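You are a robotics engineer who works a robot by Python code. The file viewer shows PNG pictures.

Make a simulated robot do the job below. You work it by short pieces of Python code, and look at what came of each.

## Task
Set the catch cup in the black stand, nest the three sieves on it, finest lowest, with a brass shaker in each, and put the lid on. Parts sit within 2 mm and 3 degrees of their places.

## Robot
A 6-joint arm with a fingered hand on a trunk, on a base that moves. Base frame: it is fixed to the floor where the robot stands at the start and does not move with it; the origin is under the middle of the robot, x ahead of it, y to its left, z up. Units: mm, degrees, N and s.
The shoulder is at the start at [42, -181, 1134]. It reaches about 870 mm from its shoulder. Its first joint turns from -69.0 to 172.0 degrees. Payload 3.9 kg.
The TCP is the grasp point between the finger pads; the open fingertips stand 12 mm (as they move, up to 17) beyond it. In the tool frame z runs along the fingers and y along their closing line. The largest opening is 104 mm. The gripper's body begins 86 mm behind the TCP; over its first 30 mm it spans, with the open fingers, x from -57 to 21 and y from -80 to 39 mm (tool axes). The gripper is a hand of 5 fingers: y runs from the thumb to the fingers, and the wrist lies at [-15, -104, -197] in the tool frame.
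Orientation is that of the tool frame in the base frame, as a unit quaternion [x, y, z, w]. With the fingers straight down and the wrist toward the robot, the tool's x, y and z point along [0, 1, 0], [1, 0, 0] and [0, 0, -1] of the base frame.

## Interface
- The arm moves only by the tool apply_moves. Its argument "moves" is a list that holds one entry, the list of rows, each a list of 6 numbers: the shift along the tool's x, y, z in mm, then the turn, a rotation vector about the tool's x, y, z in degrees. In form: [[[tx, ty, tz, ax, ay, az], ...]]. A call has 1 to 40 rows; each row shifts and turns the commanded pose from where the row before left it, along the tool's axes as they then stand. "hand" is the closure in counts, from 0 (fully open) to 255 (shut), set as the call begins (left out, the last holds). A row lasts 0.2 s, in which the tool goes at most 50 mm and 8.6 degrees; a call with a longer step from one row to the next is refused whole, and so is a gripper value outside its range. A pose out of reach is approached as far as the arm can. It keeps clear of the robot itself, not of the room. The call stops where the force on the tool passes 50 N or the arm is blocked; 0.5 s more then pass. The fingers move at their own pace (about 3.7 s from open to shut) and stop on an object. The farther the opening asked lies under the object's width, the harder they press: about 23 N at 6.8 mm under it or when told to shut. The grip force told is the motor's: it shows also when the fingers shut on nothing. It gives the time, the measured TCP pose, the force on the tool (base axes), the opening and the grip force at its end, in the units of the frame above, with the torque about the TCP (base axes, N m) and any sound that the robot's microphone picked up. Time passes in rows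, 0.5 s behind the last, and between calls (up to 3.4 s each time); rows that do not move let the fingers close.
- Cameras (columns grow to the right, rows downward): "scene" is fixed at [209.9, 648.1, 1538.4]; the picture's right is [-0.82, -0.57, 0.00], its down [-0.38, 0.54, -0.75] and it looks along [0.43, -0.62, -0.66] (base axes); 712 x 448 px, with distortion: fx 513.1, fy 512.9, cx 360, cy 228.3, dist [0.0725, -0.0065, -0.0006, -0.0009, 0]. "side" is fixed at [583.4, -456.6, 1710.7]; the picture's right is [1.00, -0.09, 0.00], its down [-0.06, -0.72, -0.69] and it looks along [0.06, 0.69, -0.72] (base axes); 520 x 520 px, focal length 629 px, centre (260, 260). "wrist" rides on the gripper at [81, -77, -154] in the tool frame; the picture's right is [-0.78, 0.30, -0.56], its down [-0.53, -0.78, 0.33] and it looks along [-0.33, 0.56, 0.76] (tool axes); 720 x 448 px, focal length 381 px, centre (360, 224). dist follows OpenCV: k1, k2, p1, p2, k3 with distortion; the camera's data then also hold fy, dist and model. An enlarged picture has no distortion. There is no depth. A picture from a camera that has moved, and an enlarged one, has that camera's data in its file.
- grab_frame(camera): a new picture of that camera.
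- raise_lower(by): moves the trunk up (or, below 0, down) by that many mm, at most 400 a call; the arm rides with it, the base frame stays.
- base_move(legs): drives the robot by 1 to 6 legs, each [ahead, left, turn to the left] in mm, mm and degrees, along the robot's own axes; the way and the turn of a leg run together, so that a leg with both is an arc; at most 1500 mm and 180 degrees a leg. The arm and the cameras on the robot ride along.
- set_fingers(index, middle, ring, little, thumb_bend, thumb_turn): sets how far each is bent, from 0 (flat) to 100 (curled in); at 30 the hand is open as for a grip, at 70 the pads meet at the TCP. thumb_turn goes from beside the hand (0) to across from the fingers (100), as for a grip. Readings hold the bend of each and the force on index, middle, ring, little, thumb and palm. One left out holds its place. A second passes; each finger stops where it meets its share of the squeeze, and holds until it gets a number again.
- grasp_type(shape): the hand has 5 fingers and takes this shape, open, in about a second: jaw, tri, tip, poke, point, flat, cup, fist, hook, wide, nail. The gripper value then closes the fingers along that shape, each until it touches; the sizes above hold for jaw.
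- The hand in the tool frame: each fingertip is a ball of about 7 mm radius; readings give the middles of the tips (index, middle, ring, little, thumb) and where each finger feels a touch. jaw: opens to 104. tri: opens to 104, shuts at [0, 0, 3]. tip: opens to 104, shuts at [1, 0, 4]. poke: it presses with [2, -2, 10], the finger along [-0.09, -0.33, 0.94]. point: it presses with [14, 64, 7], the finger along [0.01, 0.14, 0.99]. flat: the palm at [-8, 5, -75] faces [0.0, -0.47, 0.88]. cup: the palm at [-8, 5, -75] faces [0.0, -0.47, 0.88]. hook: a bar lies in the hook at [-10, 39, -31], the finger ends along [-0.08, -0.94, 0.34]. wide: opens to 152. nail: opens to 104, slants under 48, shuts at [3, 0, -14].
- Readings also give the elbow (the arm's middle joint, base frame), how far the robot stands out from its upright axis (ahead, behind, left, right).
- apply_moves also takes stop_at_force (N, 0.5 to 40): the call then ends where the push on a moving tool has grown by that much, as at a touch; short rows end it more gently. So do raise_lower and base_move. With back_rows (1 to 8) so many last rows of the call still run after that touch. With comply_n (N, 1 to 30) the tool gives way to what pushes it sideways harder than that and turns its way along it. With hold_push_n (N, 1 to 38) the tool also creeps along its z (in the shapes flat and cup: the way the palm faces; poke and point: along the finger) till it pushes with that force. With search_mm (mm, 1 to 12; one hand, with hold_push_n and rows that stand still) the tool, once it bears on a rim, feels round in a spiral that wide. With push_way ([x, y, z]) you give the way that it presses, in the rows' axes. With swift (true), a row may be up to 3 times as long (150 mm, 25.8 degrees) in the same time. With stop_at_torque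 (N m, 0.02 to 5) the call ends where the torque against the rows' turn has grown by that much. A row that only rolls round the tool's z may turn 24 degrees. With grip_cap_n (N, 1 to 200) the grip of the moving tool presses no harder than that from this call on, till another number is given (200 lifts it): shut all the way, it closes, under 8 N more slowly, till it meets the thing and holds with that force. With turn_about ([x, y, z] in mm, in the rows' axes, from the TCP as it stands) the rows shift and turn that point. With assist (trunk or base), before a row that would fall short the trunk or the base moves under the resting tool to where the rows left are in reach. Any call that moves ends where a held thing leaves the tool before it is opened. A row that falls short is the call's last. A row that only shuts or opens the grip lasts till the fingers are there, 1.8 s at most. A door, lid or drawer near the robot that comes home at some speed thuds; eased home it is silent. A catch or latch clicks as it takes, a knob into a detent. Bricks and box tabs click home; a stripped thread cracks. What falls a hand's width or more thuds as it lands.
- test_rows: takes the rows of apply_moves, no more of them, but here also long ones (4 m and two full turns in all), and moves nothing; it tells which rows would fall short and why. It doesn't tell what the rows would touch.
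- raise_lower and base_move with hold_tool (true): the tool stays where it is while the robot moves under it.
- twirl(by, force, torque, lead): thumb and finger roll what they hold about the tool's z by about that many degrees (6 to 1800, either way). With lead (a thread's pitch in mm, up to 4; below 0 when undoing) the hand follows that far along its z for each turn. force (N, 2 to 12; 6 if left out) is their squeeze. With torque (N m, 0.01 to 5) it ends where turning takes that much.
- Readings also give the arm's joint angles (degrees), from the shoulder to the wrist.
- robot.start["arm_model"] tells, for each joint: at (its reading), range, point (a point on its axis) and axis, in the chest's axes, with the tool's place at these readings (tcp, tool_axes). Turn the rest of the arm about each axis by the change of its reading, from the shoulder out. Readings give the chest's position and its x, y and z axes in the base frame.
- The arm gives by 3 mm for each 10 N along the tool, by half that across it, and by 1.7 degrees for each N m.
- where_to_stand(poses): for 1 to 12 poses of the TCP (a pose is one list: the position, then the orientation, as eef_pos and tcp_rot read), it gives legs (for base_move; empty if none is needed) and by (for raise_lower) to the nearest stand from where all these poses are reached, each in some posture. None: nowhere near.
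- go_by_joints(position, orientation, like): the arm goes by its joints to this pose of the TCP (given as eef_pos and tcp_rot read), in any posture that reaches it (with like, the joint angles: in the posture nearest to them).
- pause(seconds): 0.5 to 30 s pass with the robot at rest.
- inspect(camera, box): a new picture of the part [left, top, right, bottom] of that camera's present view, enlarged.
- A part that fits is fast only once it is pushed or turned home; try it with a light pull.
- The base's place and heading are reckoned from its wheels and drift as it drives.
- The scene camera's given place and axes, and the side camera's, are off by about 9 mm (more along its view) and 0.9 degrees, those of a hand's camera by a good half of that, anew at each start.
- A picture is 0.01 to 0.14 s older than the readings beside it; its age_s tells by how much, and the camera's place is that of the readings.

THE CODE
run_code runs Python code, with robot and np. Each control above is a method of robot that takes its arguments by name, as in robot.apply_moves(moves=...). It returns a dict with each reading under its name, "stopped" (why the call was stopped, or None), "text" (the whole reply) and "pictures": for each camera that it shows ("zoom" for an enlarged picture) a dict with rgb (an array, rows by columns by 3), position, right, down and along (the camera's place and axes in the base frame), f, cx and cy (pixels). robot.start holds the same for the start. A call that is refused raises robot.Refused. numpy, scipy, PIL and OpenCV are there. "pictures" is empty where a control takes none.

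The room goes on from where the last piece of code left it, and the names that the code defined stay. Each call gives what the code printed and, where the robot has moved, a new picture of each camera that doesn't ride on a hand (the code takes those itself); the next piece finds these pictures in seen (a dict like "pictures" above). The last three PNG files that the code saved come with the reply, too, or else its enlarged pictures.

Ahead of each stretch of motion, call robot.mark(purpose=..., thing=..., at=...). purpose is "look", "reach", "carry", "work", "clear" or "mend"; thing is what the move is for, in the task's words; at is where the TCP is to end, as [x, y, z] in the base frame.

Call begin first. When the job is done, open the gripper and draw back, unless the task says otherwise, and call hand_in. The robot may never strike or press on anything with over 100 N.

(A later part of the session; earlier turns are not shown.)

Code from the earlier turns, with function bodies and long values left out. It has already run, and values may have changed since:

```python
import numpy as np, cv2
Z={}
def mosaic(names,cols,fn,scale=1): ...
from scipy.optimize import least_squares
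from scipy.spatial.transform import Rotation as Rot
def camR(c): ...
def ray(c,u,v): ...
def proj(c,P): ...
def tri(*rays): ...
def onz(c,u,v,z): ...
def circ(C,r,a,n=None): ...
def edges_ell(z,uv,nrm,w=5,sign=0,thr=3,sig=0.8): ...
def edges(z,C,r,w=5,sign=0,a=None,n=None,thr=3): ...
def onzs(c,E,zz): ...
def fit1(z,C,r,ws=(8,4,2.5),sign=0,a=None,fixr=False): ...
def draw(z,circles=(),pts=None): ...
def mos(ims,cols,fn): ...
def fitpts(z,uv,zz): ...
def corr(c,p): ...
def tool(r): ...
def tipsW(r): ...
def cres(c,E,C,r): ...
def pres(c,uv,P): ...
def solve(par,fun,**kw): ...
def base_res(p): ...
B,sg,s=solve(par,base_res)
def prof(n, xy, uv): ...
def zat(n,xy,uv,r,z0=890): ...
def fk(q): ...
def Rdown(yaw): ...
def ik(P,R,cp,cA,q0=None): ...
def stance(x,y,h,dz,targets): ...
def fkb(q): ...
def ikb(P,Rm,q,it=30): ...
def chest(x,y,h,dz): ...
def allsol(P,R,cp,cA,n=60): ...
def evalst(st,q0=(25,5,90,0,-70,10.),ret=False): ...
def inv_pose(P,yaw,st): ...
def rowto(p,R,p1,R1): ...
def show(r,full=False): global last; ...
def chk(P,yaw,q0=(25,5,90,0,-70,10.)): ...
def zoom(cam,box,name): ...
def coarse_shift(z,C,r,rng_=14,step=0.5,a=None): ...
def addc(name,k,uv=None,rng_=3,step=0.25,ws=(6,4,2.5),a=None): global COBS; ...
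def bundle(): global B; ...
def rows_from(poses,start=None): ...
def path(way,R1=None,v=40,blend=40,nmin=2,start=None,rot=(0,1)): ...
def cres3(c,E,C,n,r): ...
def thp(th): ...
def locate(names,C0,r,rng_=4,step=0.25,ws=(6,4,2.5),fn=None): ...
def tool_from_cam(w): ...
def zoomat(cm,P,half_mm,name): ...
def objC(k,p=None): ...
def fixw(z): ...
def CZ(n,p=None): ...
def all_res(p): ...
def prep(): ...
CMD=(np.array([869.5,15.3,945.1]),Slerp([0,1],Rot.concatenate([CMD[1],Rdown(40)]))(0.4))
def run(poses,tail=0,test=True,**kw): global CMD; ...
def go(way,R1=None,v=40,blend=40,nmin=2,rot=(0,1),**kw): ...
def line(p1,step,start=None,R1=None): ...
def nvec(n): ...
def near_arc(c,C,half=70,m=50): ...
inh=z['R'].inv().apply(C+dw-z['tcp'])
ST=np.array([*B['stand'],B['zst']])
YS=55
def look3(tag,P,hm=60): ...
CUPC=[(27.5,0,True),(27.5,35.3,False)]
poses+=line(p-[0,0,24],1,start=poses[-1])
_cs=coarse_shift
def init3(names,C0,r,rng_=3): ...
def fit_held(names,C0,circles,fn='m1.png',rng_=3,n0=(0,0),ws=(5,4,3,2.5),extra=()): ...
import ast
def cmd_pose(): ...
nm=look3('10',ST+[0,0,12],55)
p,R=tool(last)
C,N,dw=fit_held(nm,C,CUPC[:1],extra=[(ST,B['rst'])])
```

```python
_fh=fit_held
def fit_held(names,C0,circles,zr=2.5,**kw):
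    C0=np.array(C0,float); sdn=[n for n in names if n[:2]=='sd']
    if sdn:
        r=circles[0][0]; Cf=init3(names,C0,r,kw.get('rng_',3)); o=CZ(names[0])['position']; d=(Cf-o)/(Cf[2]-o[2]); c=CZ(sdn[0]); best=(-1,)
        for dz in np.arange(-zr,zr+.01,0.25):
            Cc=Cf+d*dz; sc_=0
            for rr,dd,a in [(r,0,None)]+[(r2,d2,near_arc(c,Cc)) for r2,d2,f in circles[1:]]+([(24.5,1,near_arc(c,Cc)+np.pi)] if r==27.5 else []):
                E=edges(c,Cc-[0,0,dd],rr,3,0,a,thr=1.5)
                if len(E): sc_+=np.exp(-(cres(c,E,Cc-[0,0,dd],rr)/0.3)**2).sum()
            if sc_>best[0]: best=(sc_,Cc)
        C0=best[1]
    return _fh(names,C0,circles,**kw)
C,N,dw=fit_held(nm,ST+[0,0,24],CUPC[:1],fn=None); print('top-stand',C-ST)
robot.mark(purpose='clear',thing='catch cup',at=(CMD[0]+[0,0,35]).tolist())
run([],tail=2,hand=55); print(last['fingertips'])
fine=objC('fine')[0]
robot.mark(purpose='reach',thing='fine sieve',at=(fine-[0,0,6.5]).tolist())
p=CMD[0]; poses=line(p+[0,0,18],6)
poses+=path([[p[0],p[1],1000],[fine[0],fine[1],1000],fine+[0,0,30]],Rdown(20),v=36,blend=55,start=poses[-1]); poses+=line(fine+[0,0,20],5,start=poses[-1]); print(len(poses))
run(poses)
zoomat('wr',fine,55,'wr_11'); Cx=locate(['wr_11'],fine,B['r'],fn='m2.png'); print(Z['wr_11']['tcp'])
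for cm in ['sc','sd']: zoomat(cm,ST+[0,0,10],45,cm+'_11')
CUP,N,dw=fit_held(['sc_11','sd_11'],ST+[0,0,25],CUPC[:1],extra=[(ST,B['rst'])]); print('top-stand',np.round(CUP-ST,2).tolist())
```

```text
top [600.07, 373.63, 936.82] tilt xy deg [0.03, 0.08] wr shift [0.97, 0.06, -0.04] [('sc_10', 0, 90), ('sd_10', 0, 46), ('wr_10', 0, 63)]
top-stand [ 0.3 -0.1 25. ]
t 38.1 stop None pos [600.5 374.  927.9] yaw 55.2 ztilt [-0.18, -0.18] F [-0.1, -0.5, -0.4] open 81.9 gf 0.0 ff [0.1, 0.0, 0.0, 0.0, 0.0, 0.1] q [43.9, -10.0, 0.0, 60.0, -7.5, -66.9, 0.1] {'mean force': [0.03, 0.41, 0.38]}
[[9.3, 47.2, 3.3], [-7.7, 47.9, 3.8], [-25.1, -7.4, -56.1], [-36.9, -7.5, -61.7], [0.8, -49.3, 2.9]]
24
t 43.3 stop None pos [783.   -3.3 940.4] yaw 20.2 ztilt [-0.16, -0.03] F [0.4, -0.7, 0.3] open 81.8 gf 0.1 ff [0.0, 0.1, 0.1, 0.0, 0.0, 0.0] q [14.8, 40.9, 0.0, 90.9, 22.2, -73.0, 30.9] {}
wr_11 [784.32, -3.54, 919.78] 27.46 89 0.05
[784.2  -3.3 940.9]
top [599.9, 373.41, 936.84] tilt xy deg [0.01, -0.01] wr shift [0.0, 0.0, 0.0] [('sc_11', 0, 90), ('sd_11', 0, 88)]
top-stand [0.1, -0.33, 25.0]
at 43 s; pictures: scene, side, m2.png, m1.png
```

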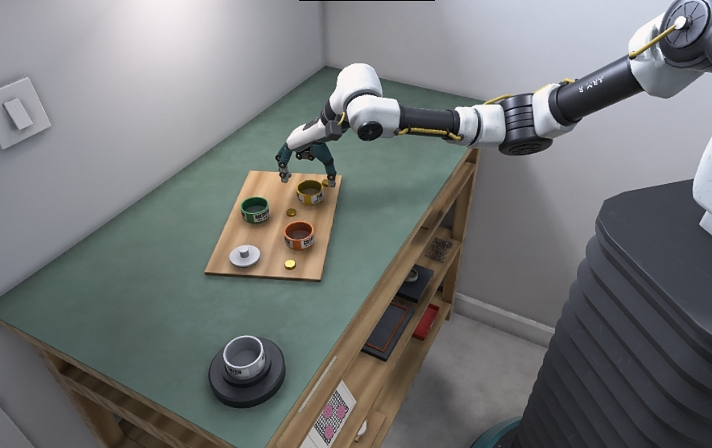

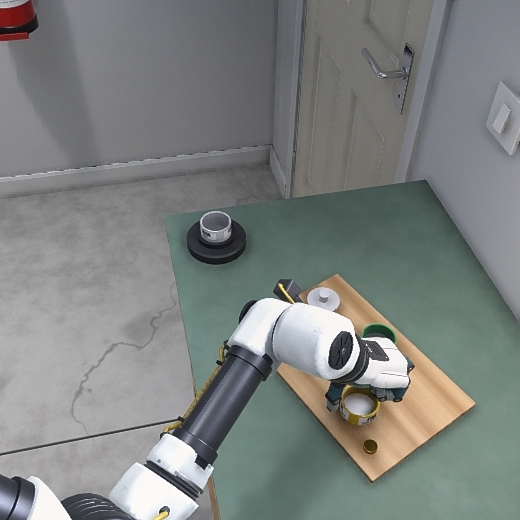

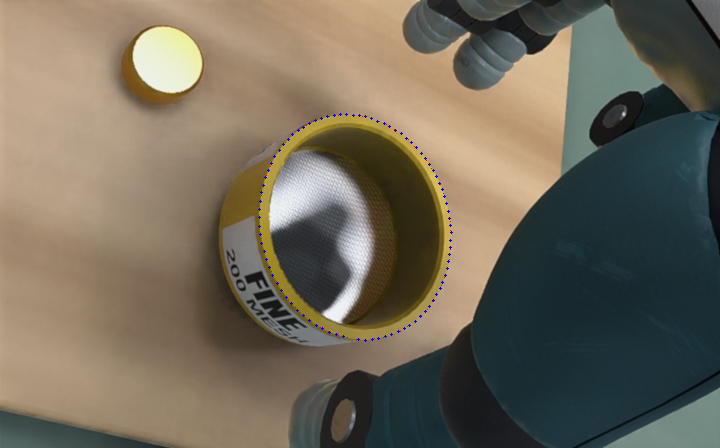

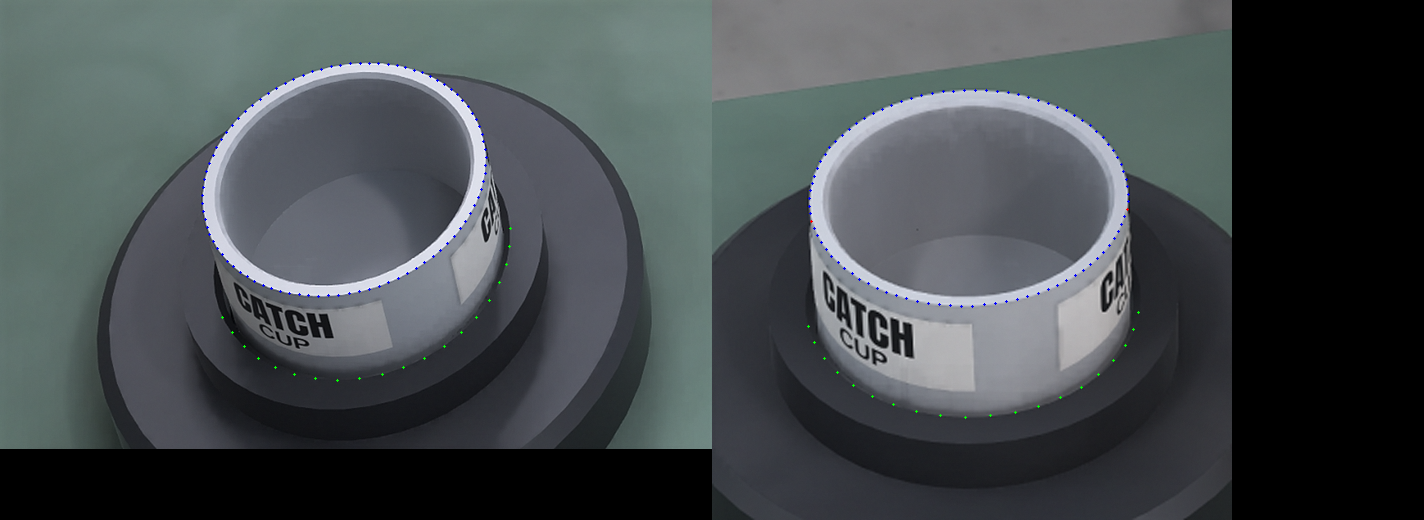

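```python
SVC=[(27.5,0,True),(27.5,24,False)]
def grip_sieve(k,yaw,thing,tag,Cx):
    C=objC(k)[0]; z=Z[tag]
    err=np.r_[(Cx[0]-z['tcp'])[:2],0]
    tg=np.r_[(CMD[0]+err)[:2],C[2]-6.5]+Rdown(yaw).apply([0,1.0,0])
    robot.mark(purpose='reach',thing=thing,at=tg.tolist())
    r=run(line(tg,5,R1=Rdown(yaw)),stop_at_force=4)
    if r['stopped']: raise RuntimeError('stopped')
    r=run([],tail=3,hand=255,grip_cap_n=10); print(r['fingertips'],r.get('touch'))
    zoomat('wr',C,50,tag+'g'); z=Z[tag+'g']
    return inhand(tag+'g',C,SVC)
def inhand(n,C0,circles,fn=None):
    z=Z[n]; C,N,dw=_fh([n],C0,circles,fn=fn); i_=z['R'].inv().apply(C+dw-z['tcp']); nh=z['R'].inv().apply(N); print('in hand',i_,np.degrees(nh[:2])); return i_,nh
def carry_over(top,inh,thing,zc,yaw=YS,hang=30,gap=10):
    tg=np.array(top)+[0,0,hang+gap]-Rdown(yaw).apply(inh); p=CMD[0]
    robot.mark(purpose='carry',thing=thing,at=(tg-[0,0,gap+6]).tolist())
    poses=line(p+[0,0,12],6)
    poses+=path([[p[0],p[1],min(zc,1000)],[tg[0],tg[1],zc],tg+[0,0,8]],Rdown(yaw),v=32,blend=50,start=poses[-1])
    poses+=line(tg,4,start=poses[-1]); return run(poses)
inh,nh=grip_sieve('fine',20,'fine sieve','wr_11',Cx)
assert 44<last['opening']<51 and np.abs(np.degrees(nh[:2])).max()<4
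carry_over(CUP,inh,'fine sieve',1015)
nm=look3('12',CUP+[0,0,18],52); p,R=tool(last)
C,N,dw=fit_held(nm,p+R.apply(inh),SVC,extra=[(CUP,27.5)]); print('bottom-target',np.round(C-30*N-CUP,2).tolist())
```

```text
t 45.1 stop None pos [785.5  -3.5 915. ] yaw 20.2 ztilt [-0.16, -0.03] F [1.2, -0.7, 0.2] open 81.8 gf 0.0 ff [0.0, 0.0, 0.0, 0.0, 0.0, 0.0] q [14.2, 38.6, 0.0, 87.6, 20.4, -69.4, 29.8] {}
   cmd now [786.9  -3.2 913.8] 0.34
t 47.8 stop None pos [785.6  -3.4 915.3] yaw 20.2 ztilt [-0.16, -0.03] F [-0.7, 0.3, -0.1] open 47.7 gf 9.7 ff [4.5, 5.1, 0.0, 0.1, 9.6, 0.0] q [14.2, 38.6, 0.0, 87.7, 20.3, -69.5, 29.8] {'mean force': [0.08, 0.0, 0.04]}
[[9.0, 29.3, 3.5], [-9.1, 29.9, 4.8], [-25.0, -7.2, -62.7], [-36.0, -7.4, -68.3], [0.0, -33.2, 3.6]] [[6.9, 25.1, 3.9], [-8.6, 24.3, 4.0], None, None, [0.4, -27.9, 2.7]]
top [786.27, -4.34, 918.4] tilt xy deg [-0.89, -0.17] wr shift [0.0, 0.0, -0.0] [('wr_11g', 0, 63), ('wr_11g', 24, 12)]
in hand [-1.3  0.1 -3. ] [ 0.1 -1. ]
t 53.5 stop None pos [597.8 374.3 974.2] yaw 54.7 ztilt [-0.07, -0.22] F [0.4, 0.5, -0.6] open 47.7 gf 10.8 ff [4.5, 5.4, 0.0, 0.1, 9.6, 0.0] q [45.7, -10.9, 0.0, 65.3, -8.5, -74.0, 0.1] {}
top [597.65, 373.81, 979.0] tilt xy deg [0.33, 0.15] wr shift [-0.28, -0.18, 0.19] [('sc_12', 0, 86), ('sc_12', 24, 47), ('sd_12', 0, 55), ('sd_12', 24, 33), ('wr_12', 0, 60), ('wr_12', 24, 40)]
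bottom-target [-2.42, 0.32, 12.17]
at 54 s; pictures: scene, side, m1.png
```

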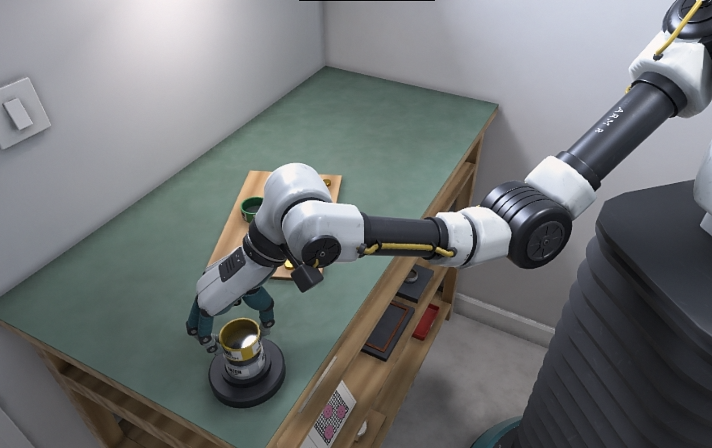

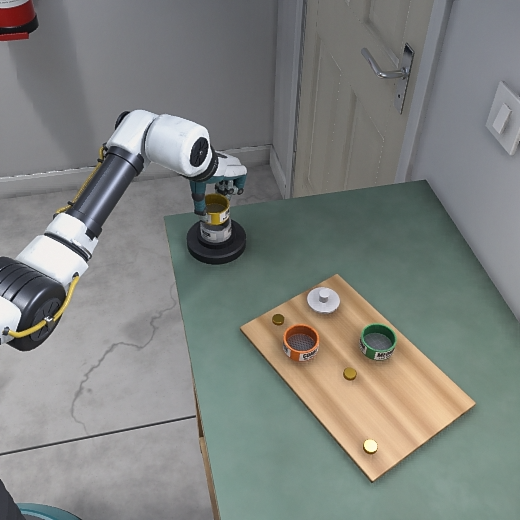

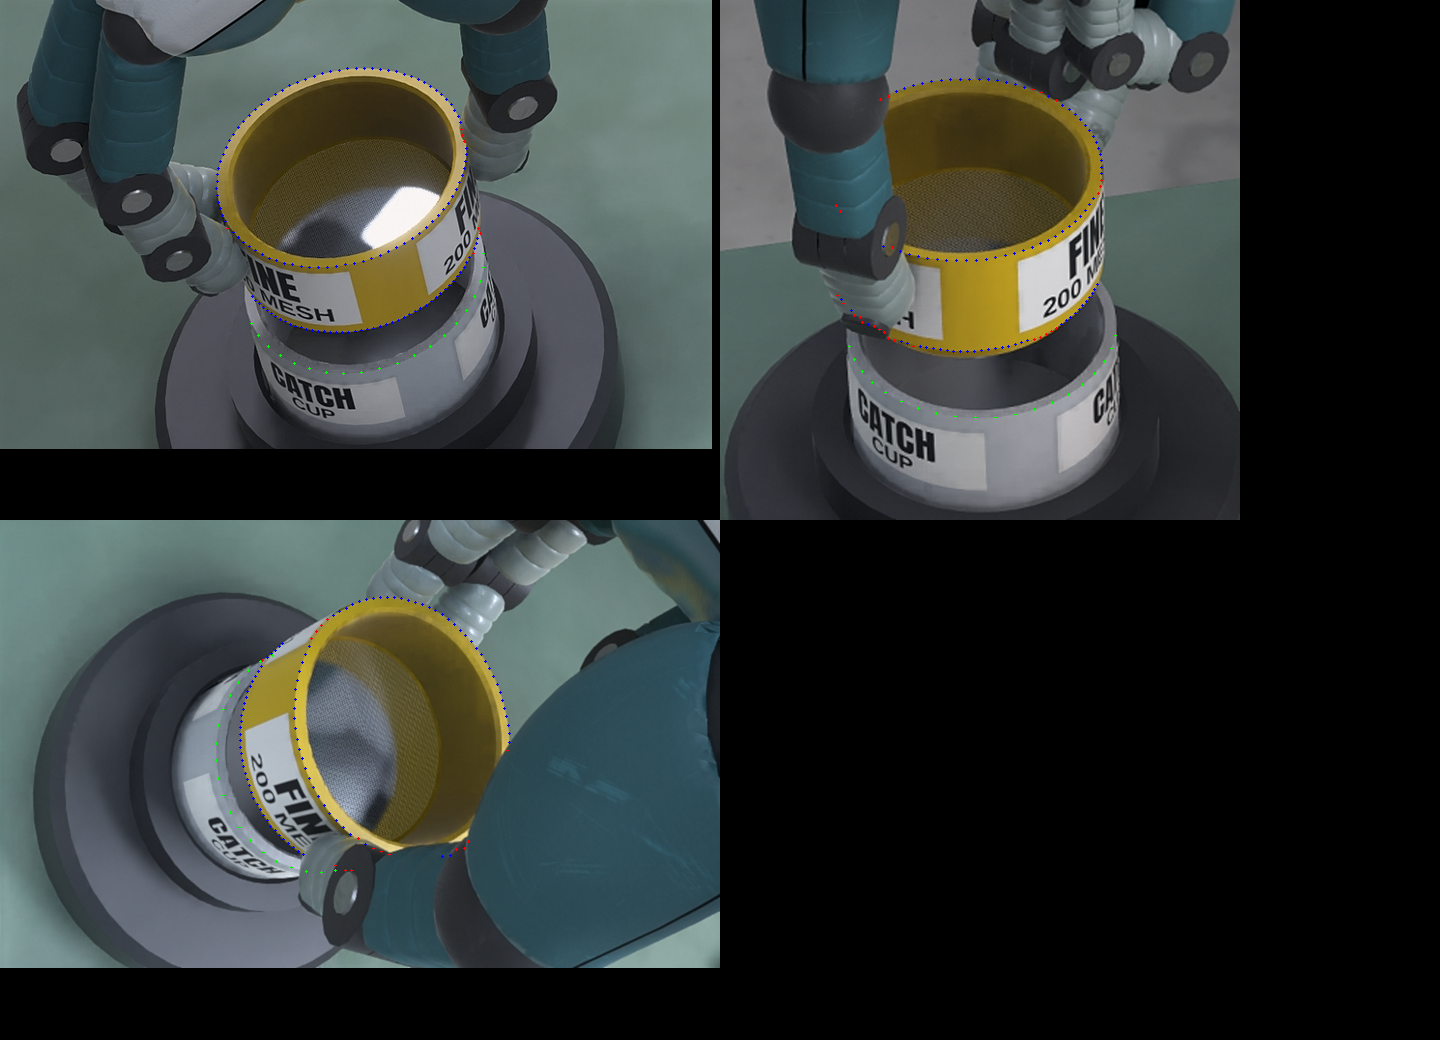

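```python
def seat(off,thing,depth=6,over=2.5,F=4):
    p=CMD[0]-[off[0],off[1],0]; g=off[2]
    poses=line(p-[0,0,g*0.55],2.5); poses+=line(p-[0,0,g+depth-2],1.8,start=poses[-1]); poses+=line(p-[0,0,g+depth+over],1,start=poses[-1])
    robot.mark(purpose='carry',thing=thing,at=(p-[0,0,g+depth]).tolist())
    return run(poses,stop_at_force=F)
seat(C-30*N-CUP,'fine sieve')
nm=look3('13',CUP+[0,0,12],50)
C,N,dw=fit_held(nm,CUP+[0,0,24],SVC[:1],extra=[(CUP,27.5)]); print('top-target',np.round(C-CUP,2).tolist())
```

```text
t 56.5 stop None pos [599.9 373.4 955. ] yaw 54.8 ztilt [-0.07, -0.22] F [0.1, -1.0, 3.0] open 47.2 gf 9.6 ff [4.0, 5.0, 0.0, 0.1, 10.0, 0.1] q [44.9, -10.5, 0.0, 63.1, -8.3, -70.9, 0.2] {}
   cmd now [599.7 373.2 952.8] 0.66
top [599.82, 373.38, 960.78] tilt xy deg [-0.05, 0.07] wr shift [-0.42, -0.47, -0.12] [('sc_13', 0, 87), ('sd_13', 0, 54), ('wr_13', 0, 60)]
top-target [-0.07, -0.03, 23.94]
at 57 s; pictures: scene, side, m1.png
```

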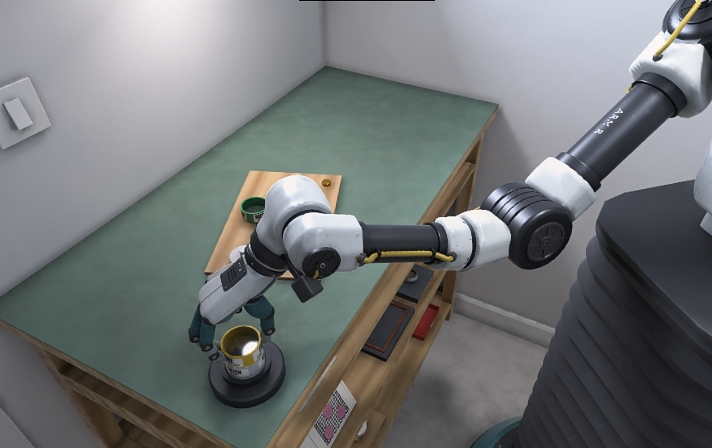

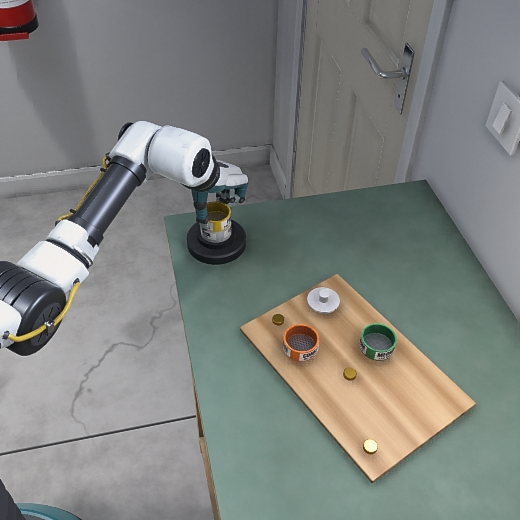

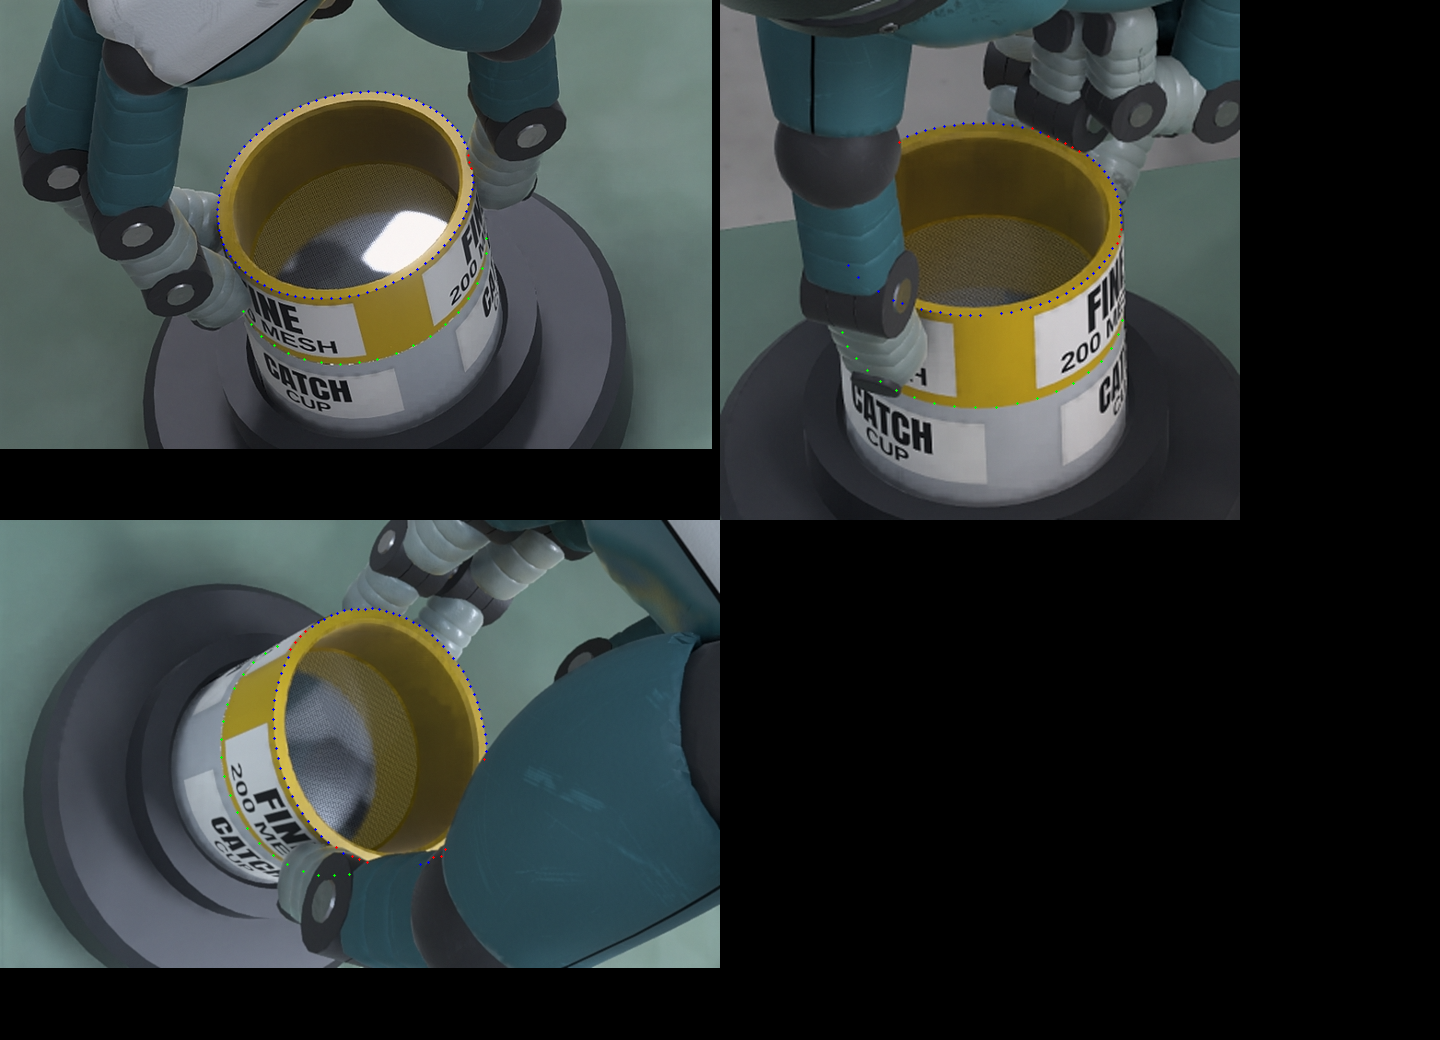

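```python
TRAY=B['zsh']-8
def release_up(thing,up=38):
    robot.mark(purpose='clear',thing=thing,at=(CMD[0]+[0,0,up]).tolist())
    run([],tail=2,hand=55)
    p=CMD[0]; run([(p+[0,0,d*up/38],CMD[1]) for d in (5,12,22,32,38)])
release_up('fine sieve')
s3=objC('s3')[0]
robot.mark(purpose='reach',thing='brass shaker',at=[s3[0],s3[1],TRAY])
r=show(robot.grasp_type(shape='nail')); print(r['fingertips'])
p=CMD[0]; tg=np.array([s3[0],s3[1],TRAY+26])-Rdown(10).apply([2,0,0])
poses=path([[p[0]+20,p[1]-40,p[2]+8],[tg[0]-5,tg[1]+25,975],tg+[0,0,12]],Rdown(10),v=36,blend=60,start=CMD); poses+=line(tg,5,start=poses[-1]); print(len(poses))
r=run(poses,hand=175); print(r['fingertips'],r['bend'])
nm=look3('14',s3+[0,0,12],42); mosaic(nm,2,'m2.png')
for cm in ['sc','sd']: zoomat(cm,CUP+[0,0,10],45,cm+'_14s')
FINE,N,dw=fit_held(['sc_14s','sd_14s'],CUP+[0,0,24],SVC[:1],extra=[(CUP,27.5)]); print('top-stand',np.round(FINE-ST,2).tolist())
```

```text
t 57.9 stop None pos [599.1 374.3 954.5] yaw 54.7 ztilt [-0.07, -0.22] F [-0.1, -0.5, 0.3] open 81.3 gf 0.1 ff [0.1, 0.0, 0.1, 0.0, 0.1, 0.0] q [44.8, -10.5, 0.0, 63.0, -8.2, -70.9, 0.2] {'mean force': [0.24, 0.27, 0.95]}
t 59.4 stop None pos [599.5 375.5 991.9] yaw 54.7 ztilt [-0.07, -0.22] F [-0.7, -0.6, -0.4] open 81.3 gf 0.1 ff [0.0, 0.1, 0.1, 0.0, 0.0, 0.0] q [47.2, -10.8, 0.0, 66.1, -8.3, -76.2, 0.0] {}
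t 60.3 stop None pos [599.4 375.4 991.6] yaw 54.7 ztilt [-0.07, -0.22] F [0.0, -0.3, 0.3] open 94.7 gf 0.1 ff [0.0, 0.0, 0.1, 0.0, 0.0, 0.1] q [47.2, -10.8, 0.0, 66.1, -8.3, -76.2, 0.0] {}
[[1.2, 56.3, 2.4], [-9.7, -4.2, -42.8], [-24.8, -6.8, -55.7], [-36.0, -9.4, -62.2], [0.6, -60.2, 1.8]]
22
t 65.2 stop None pos [788.8 -66.6 918. ] yaw 10.2 ztilt [0.16, 0.01] F [-0.4, -0.3, 0.4] open 33.5 gf 0.0 ff [0.1, 0.1, 0.0, 0.1, 0.1, 0.0] q [4.6, 48.3, 0.0, 91.9, 22.7, -68.0, 45.2] {}
[[2.5, 23.9, -14.2], [-9.3, -3.6, -47.1], [-24.8, -6.8, -55.7], [-37.1, -8.0, -62.1], [1.3, -24.2, -15.6]] [70.0, 93.0, 95.0, 96.0, 50.0, 100.0]
top [599.34, 373.17, 960.81] tilt xy deg [-0.02, 0.01] wr shift [0.0, 0.0, 0.0] [('sc_14s', 0, 90), ('sd_14s', 0, 89)]
top-stand [-0.45, -0.57, 48.97]
at 65 s; pictures: scene, side, m2.png, m1.png
```

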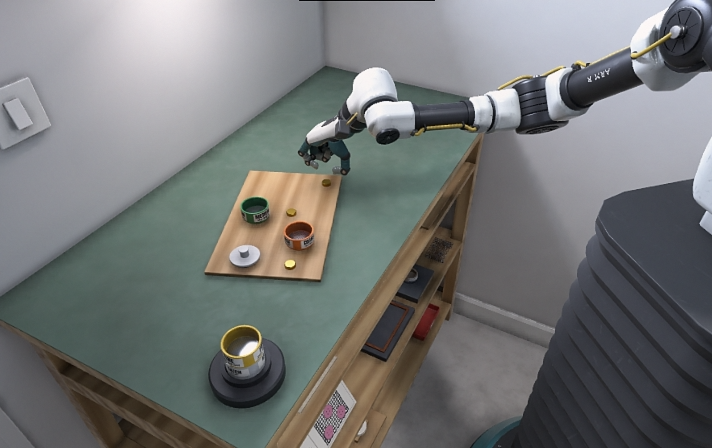

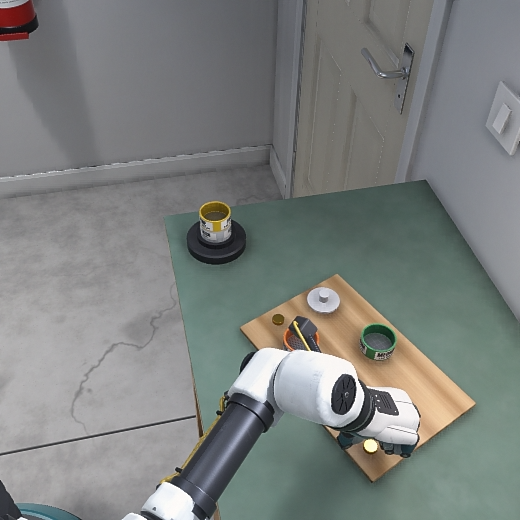

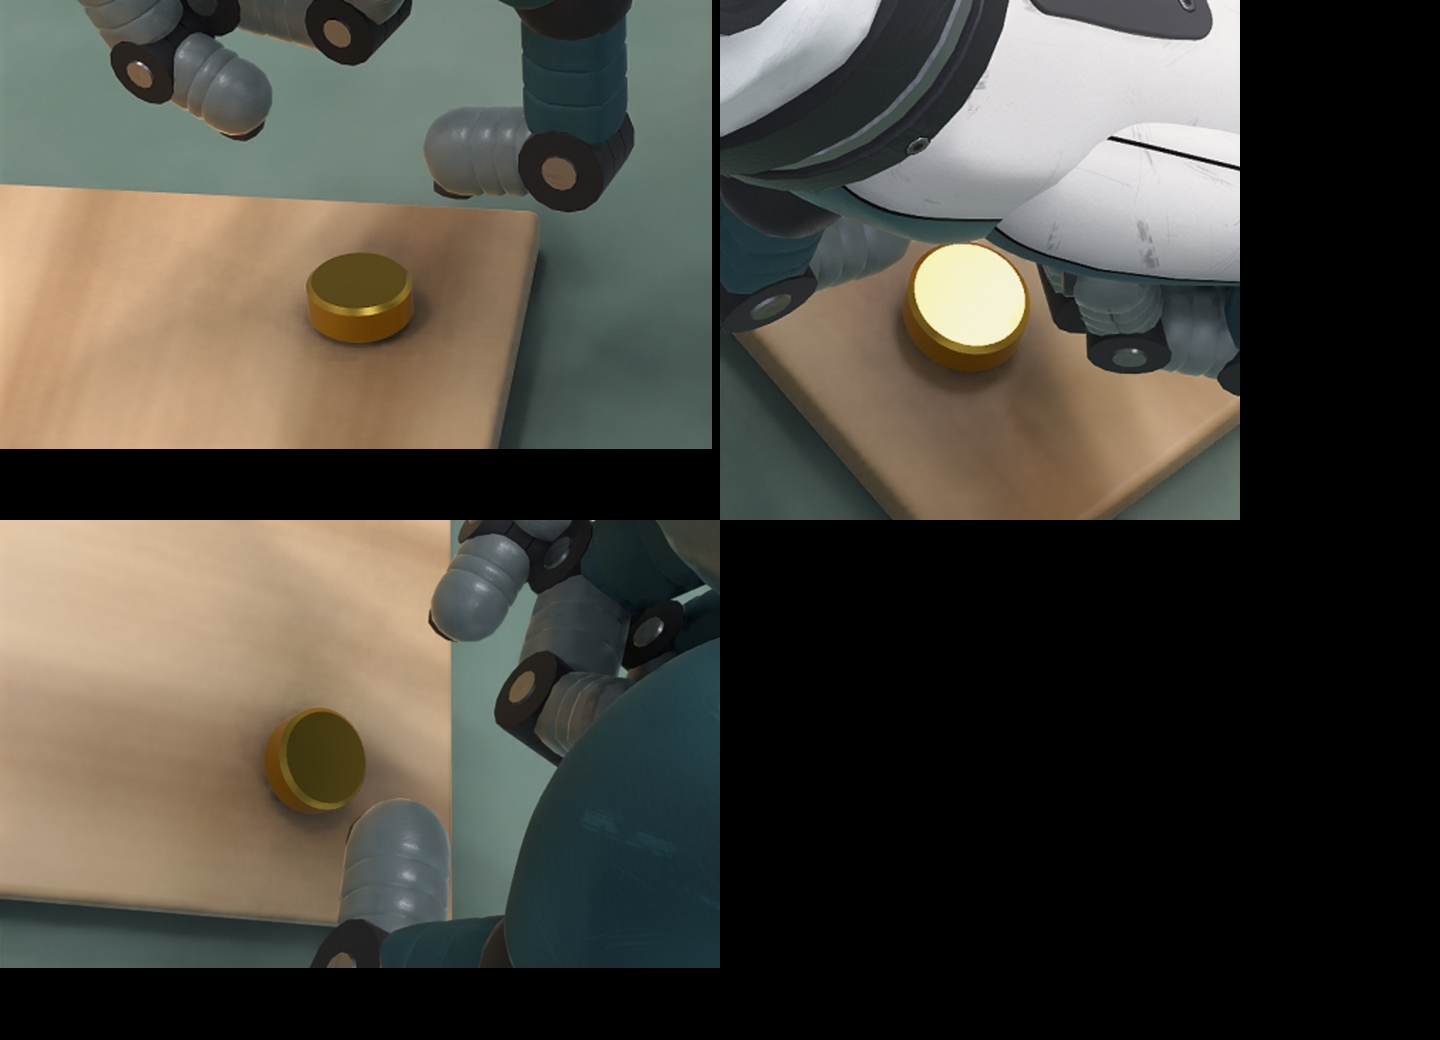

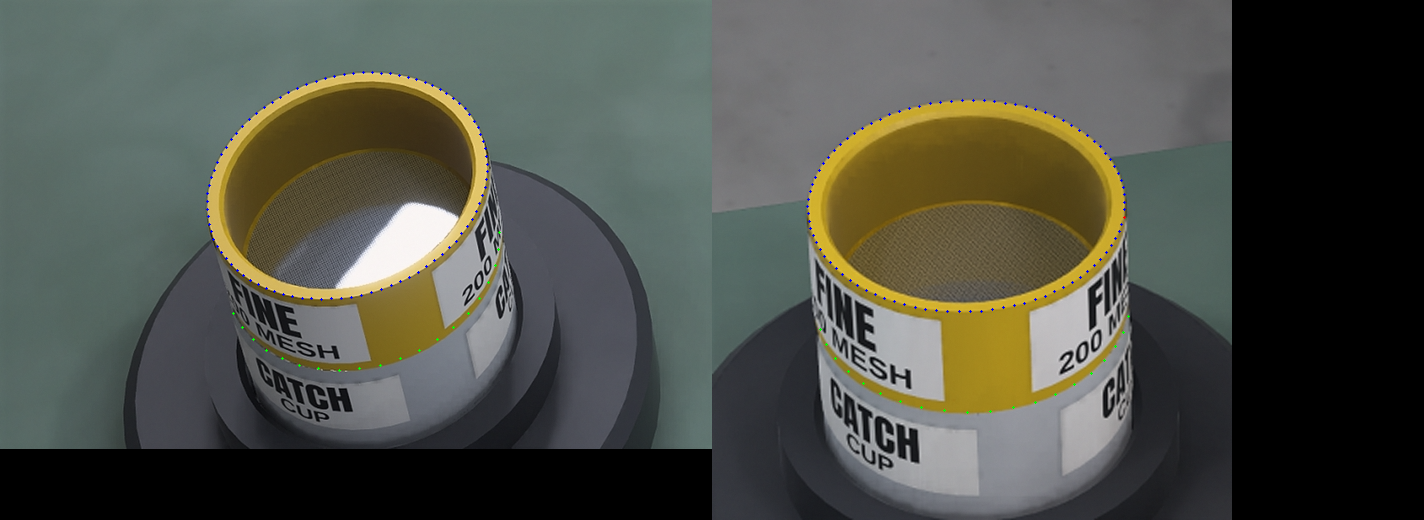

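```python
Cx=locate(['wr_14'],s3,B['rsh'],ws=(3,2.5,2)); z=Z['wr_14']; print(z['tcp'],CMD[0])
Cf=locate(['sc_14','sd_14'],s3,B['rsh'],rng_=0.5,ws=(3,2.5,2))
def tipdraw(names,tcp,R,shift):
    ims=[]
    for n in names:
        c=CZ(n); im=c['rgb'].copy(); T=tcp+R.apply(np.array(last['fingertips']))+(0 if n[:2]=='wr' else shift)
        for j in (0,4):
            uv=proj(c,T[j])[0]; cv2.circle(im,(int(uv[0]),int(uv[1])),int(7.3*c['f']/((T[j]-c['position'])@c['along'])),(255,0,0),1)
        ims.append(im)
    return ims
mos(tipdraw(['sc_14','wr_14'],z['tcp'],z['R'],s3-Cx[0]),2,'m1.png')
```

```text
wr_14 [788.36, -64.29, 897.85] 8.99 90 0.07
[788.8 -66.  918.4] [789.1 -65.8 915.8]
sc_14 [788.96, -63.77, 897.85] 8.99 90 0.08
sd_14 [788.81, -63.84, 897.85] 9.02 90 0.02
at 65 s; pictures: m1.png
```

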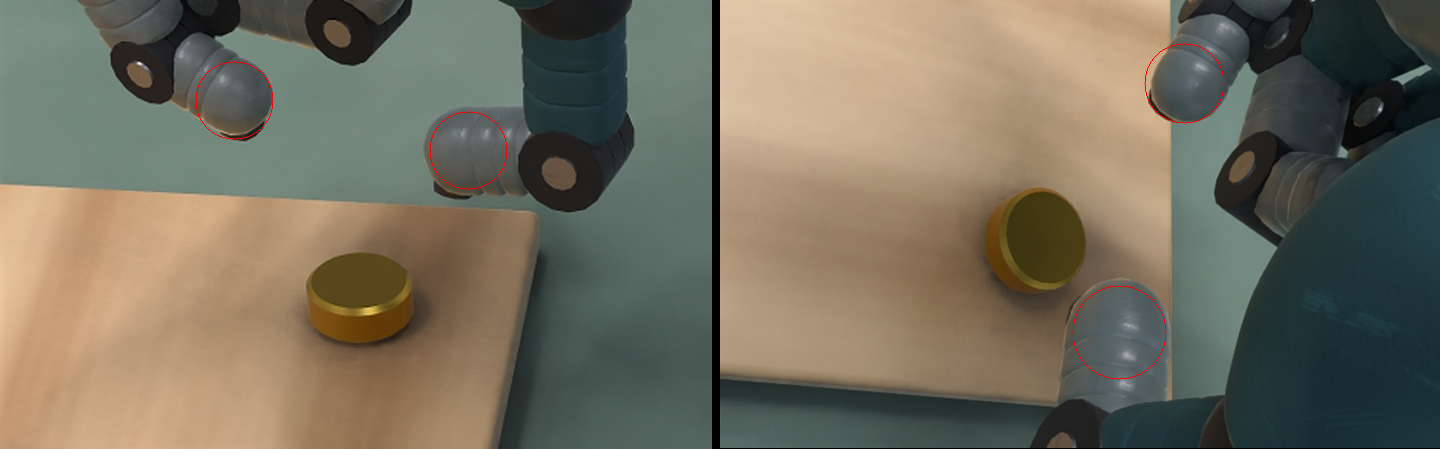

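```python
def pinch_shaker(tag,Cx):
    z=Z[tag]; ft=np.array(last['fingertips']); mid=z['tcp']+z['R'].apply(0.5*(ft[0]+ft[4])*[0.5,1,1]+[1.1,0,0]); err=(Cx[0]-mid)[:2]; print('err',err)
    tg=np.r_[CMD[0][:2]+err,TRAY-6]
    robot.mark(purpose='reach',thing='brass shaker',at=tg.tolist())
    poses=line(tg+[0,0,3],5); poses+=line(tg-[0,0,6],1.3,start=poses[-1])
    r=run(poses,stop_at_force=2.5); print(r['fingertips'],r.get('touch'))
    if abs(r['eef_pos'][2]-tg[2])>3.5: raise RuntimeError('height')
    r=run([],tail=5,hand=255,grip_cap_n=5,hold_push_n=3); print(r['fingertips'],r.get('touch'))
pinch_shaker('wr_14',Cx)
nm=look3('15',s3,32); mosaic(nm,2,'m2.png')
```

```text
err [ 0.1 -0.3]
t 68.6 stop stopped in row 13: the force on the tool changed by as much as was asked; the commanded pose now lies on the row's line, as far along as the tool got pos [789.3 -67.6 883.4] yaw 10.2 ztilt [0.16, 0.01] F [0.9, 0.4, 1.1] open 33.1 gf 0.0 ff [1.7, 0.0, 0.0, 0.0, 0.0, 0.0] q [4.9, 44.1, 0.0, 87.1, 19.3, -63.7, 43.2] {}
   >> ["stopped in row 13: the force on the tool changed by as much as was asked; the commanded pose now lies on the row's line, as far along as the tool got"]
   cmd now [790.  -65.8 880.7] 0.12
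[[1.8, 22.8, -14.1], [-9.3, -3.6, -47.1], [-24.8, -6.8, -55.7], [-37.1, -8.0, -62.1], [1.3, -24.2, -15.6]] [[6.0, 20.3, -6.3], None, None, None, None]
t 70.9 stop None pos [788.8 -67.6 882.9] yaw 10.2 ztilt [0.16, 0.01] F [-1.6, -1.0, 3.7] open 15.5 gf 4.8 ff [7.4, 0.0, 0.0, 0.1, 6.4, 0.1] q [5.0, 43.9, 0.0, 86.9, 19.3, -63.7, 43.1] {'mean force': [-0.57, -0.42, 2.98]}
   cmd now [789.5 -66.2 879.6] 0.36
[[3.3, 13.6, -14.4], [-9.9, -2.3, -55.9], [-25.1, -6.5, -63.7], [-37.3, -6.6, -69.9], [2.9, -16.0, -14.9]] [[3.0, 11.4, -10.7], None, None, None, [3.9, -10.9, -13.0]]
at 71 s; pictures: scene, side, m2.png
```

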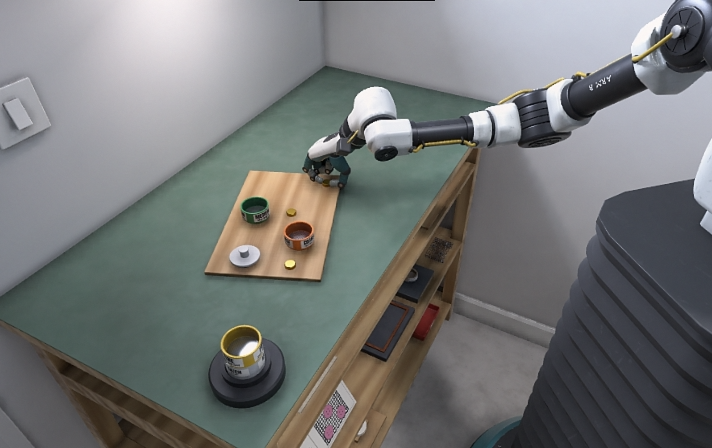

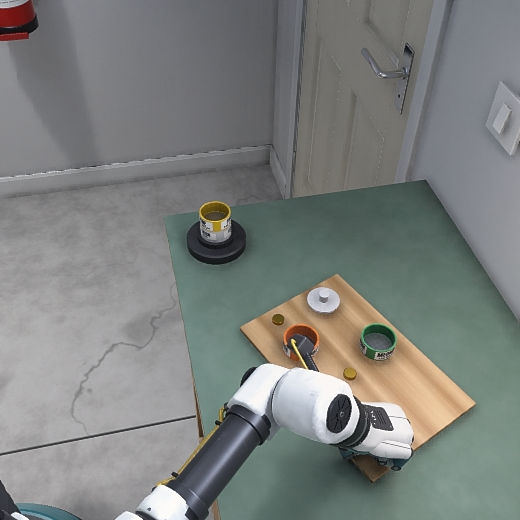

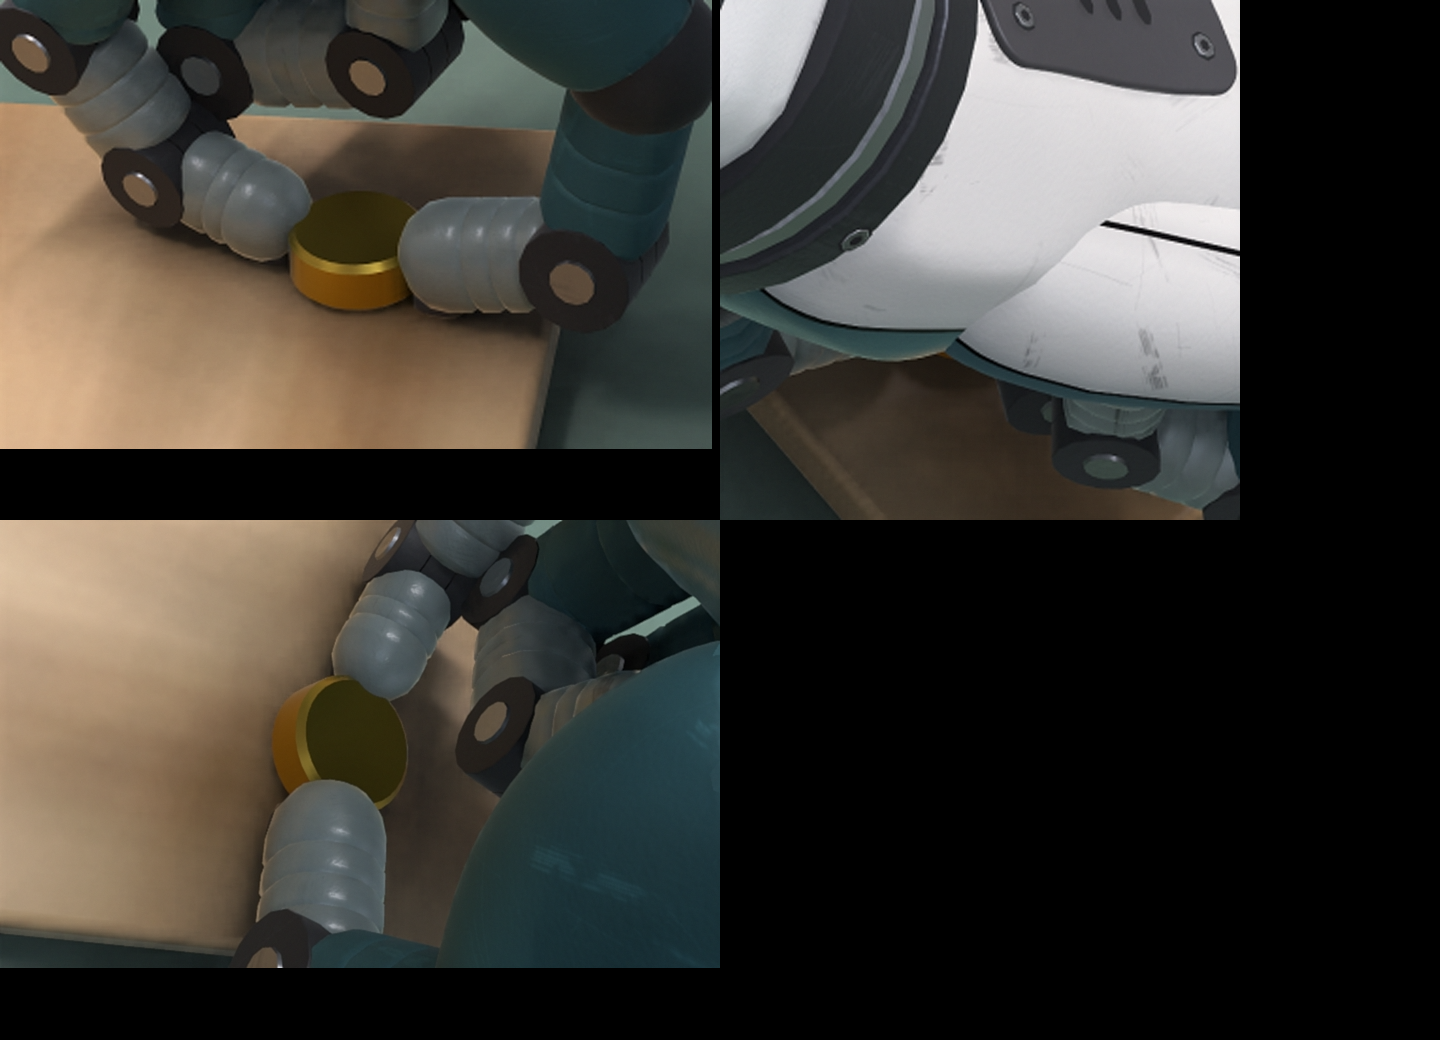

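```python
robot.mark(purpose='carry',thing='brass shaker',at=(FINE-[0,0,5]).tolist())
p=CMD[0]; r=run([(p+[0,0,d],CMD[1]) for d in (4,10,18,26,34,42,50)]); print(r['fingertips'],r.get('touch'))
p,R=tool(last); Cs=p+R.apply([3.5,-0.8,-15])
nm=look3('16',Cs,32); mosaic(nm,2,'m2.png')
SHC=[(9.02,0,True),(10,1,False),(10,7,False)]
inh,nh=inhand('wr_16',Cs,SHC)
```

```text
t 73.3 stop None pos [789.1 -66.  929.8] yaw 10.2 ztilt [0.18, -0.15] F [0.6, -0.3, 0.2] open 15.2 gf 4.6 ff [4.7, 0.0, 0.0, 0.0, 4.4, 0.0] q [4.6, 49.7, 0.0, 93.3, 23.9, -69.3, 45.9] {}
[[3.3, 13.6, -14.4], [-10.0, -3.0, -57.4], [-24.3, -5.1, -63.6], [-37.3, -6.6, -69.9], [2.9, -16.0, -14.9]] [[1.9, 9.5, -11.8], None, None, None, [3.4, -10.4, -13.0]]
top [788.69, -63.29, 945.0] tilt xy deg [-0.15, 0.43] wr shift [0.0, -0.0, 0.0] [('wr_16', 0, 62), ('wr_16', 1, 31), ('wr_16', 7, 34)]
in hand [  2.6  -0.4 -15.1] [ 0.4 -0.1]
at 73 s; pictures: scene, side, m2.png
```

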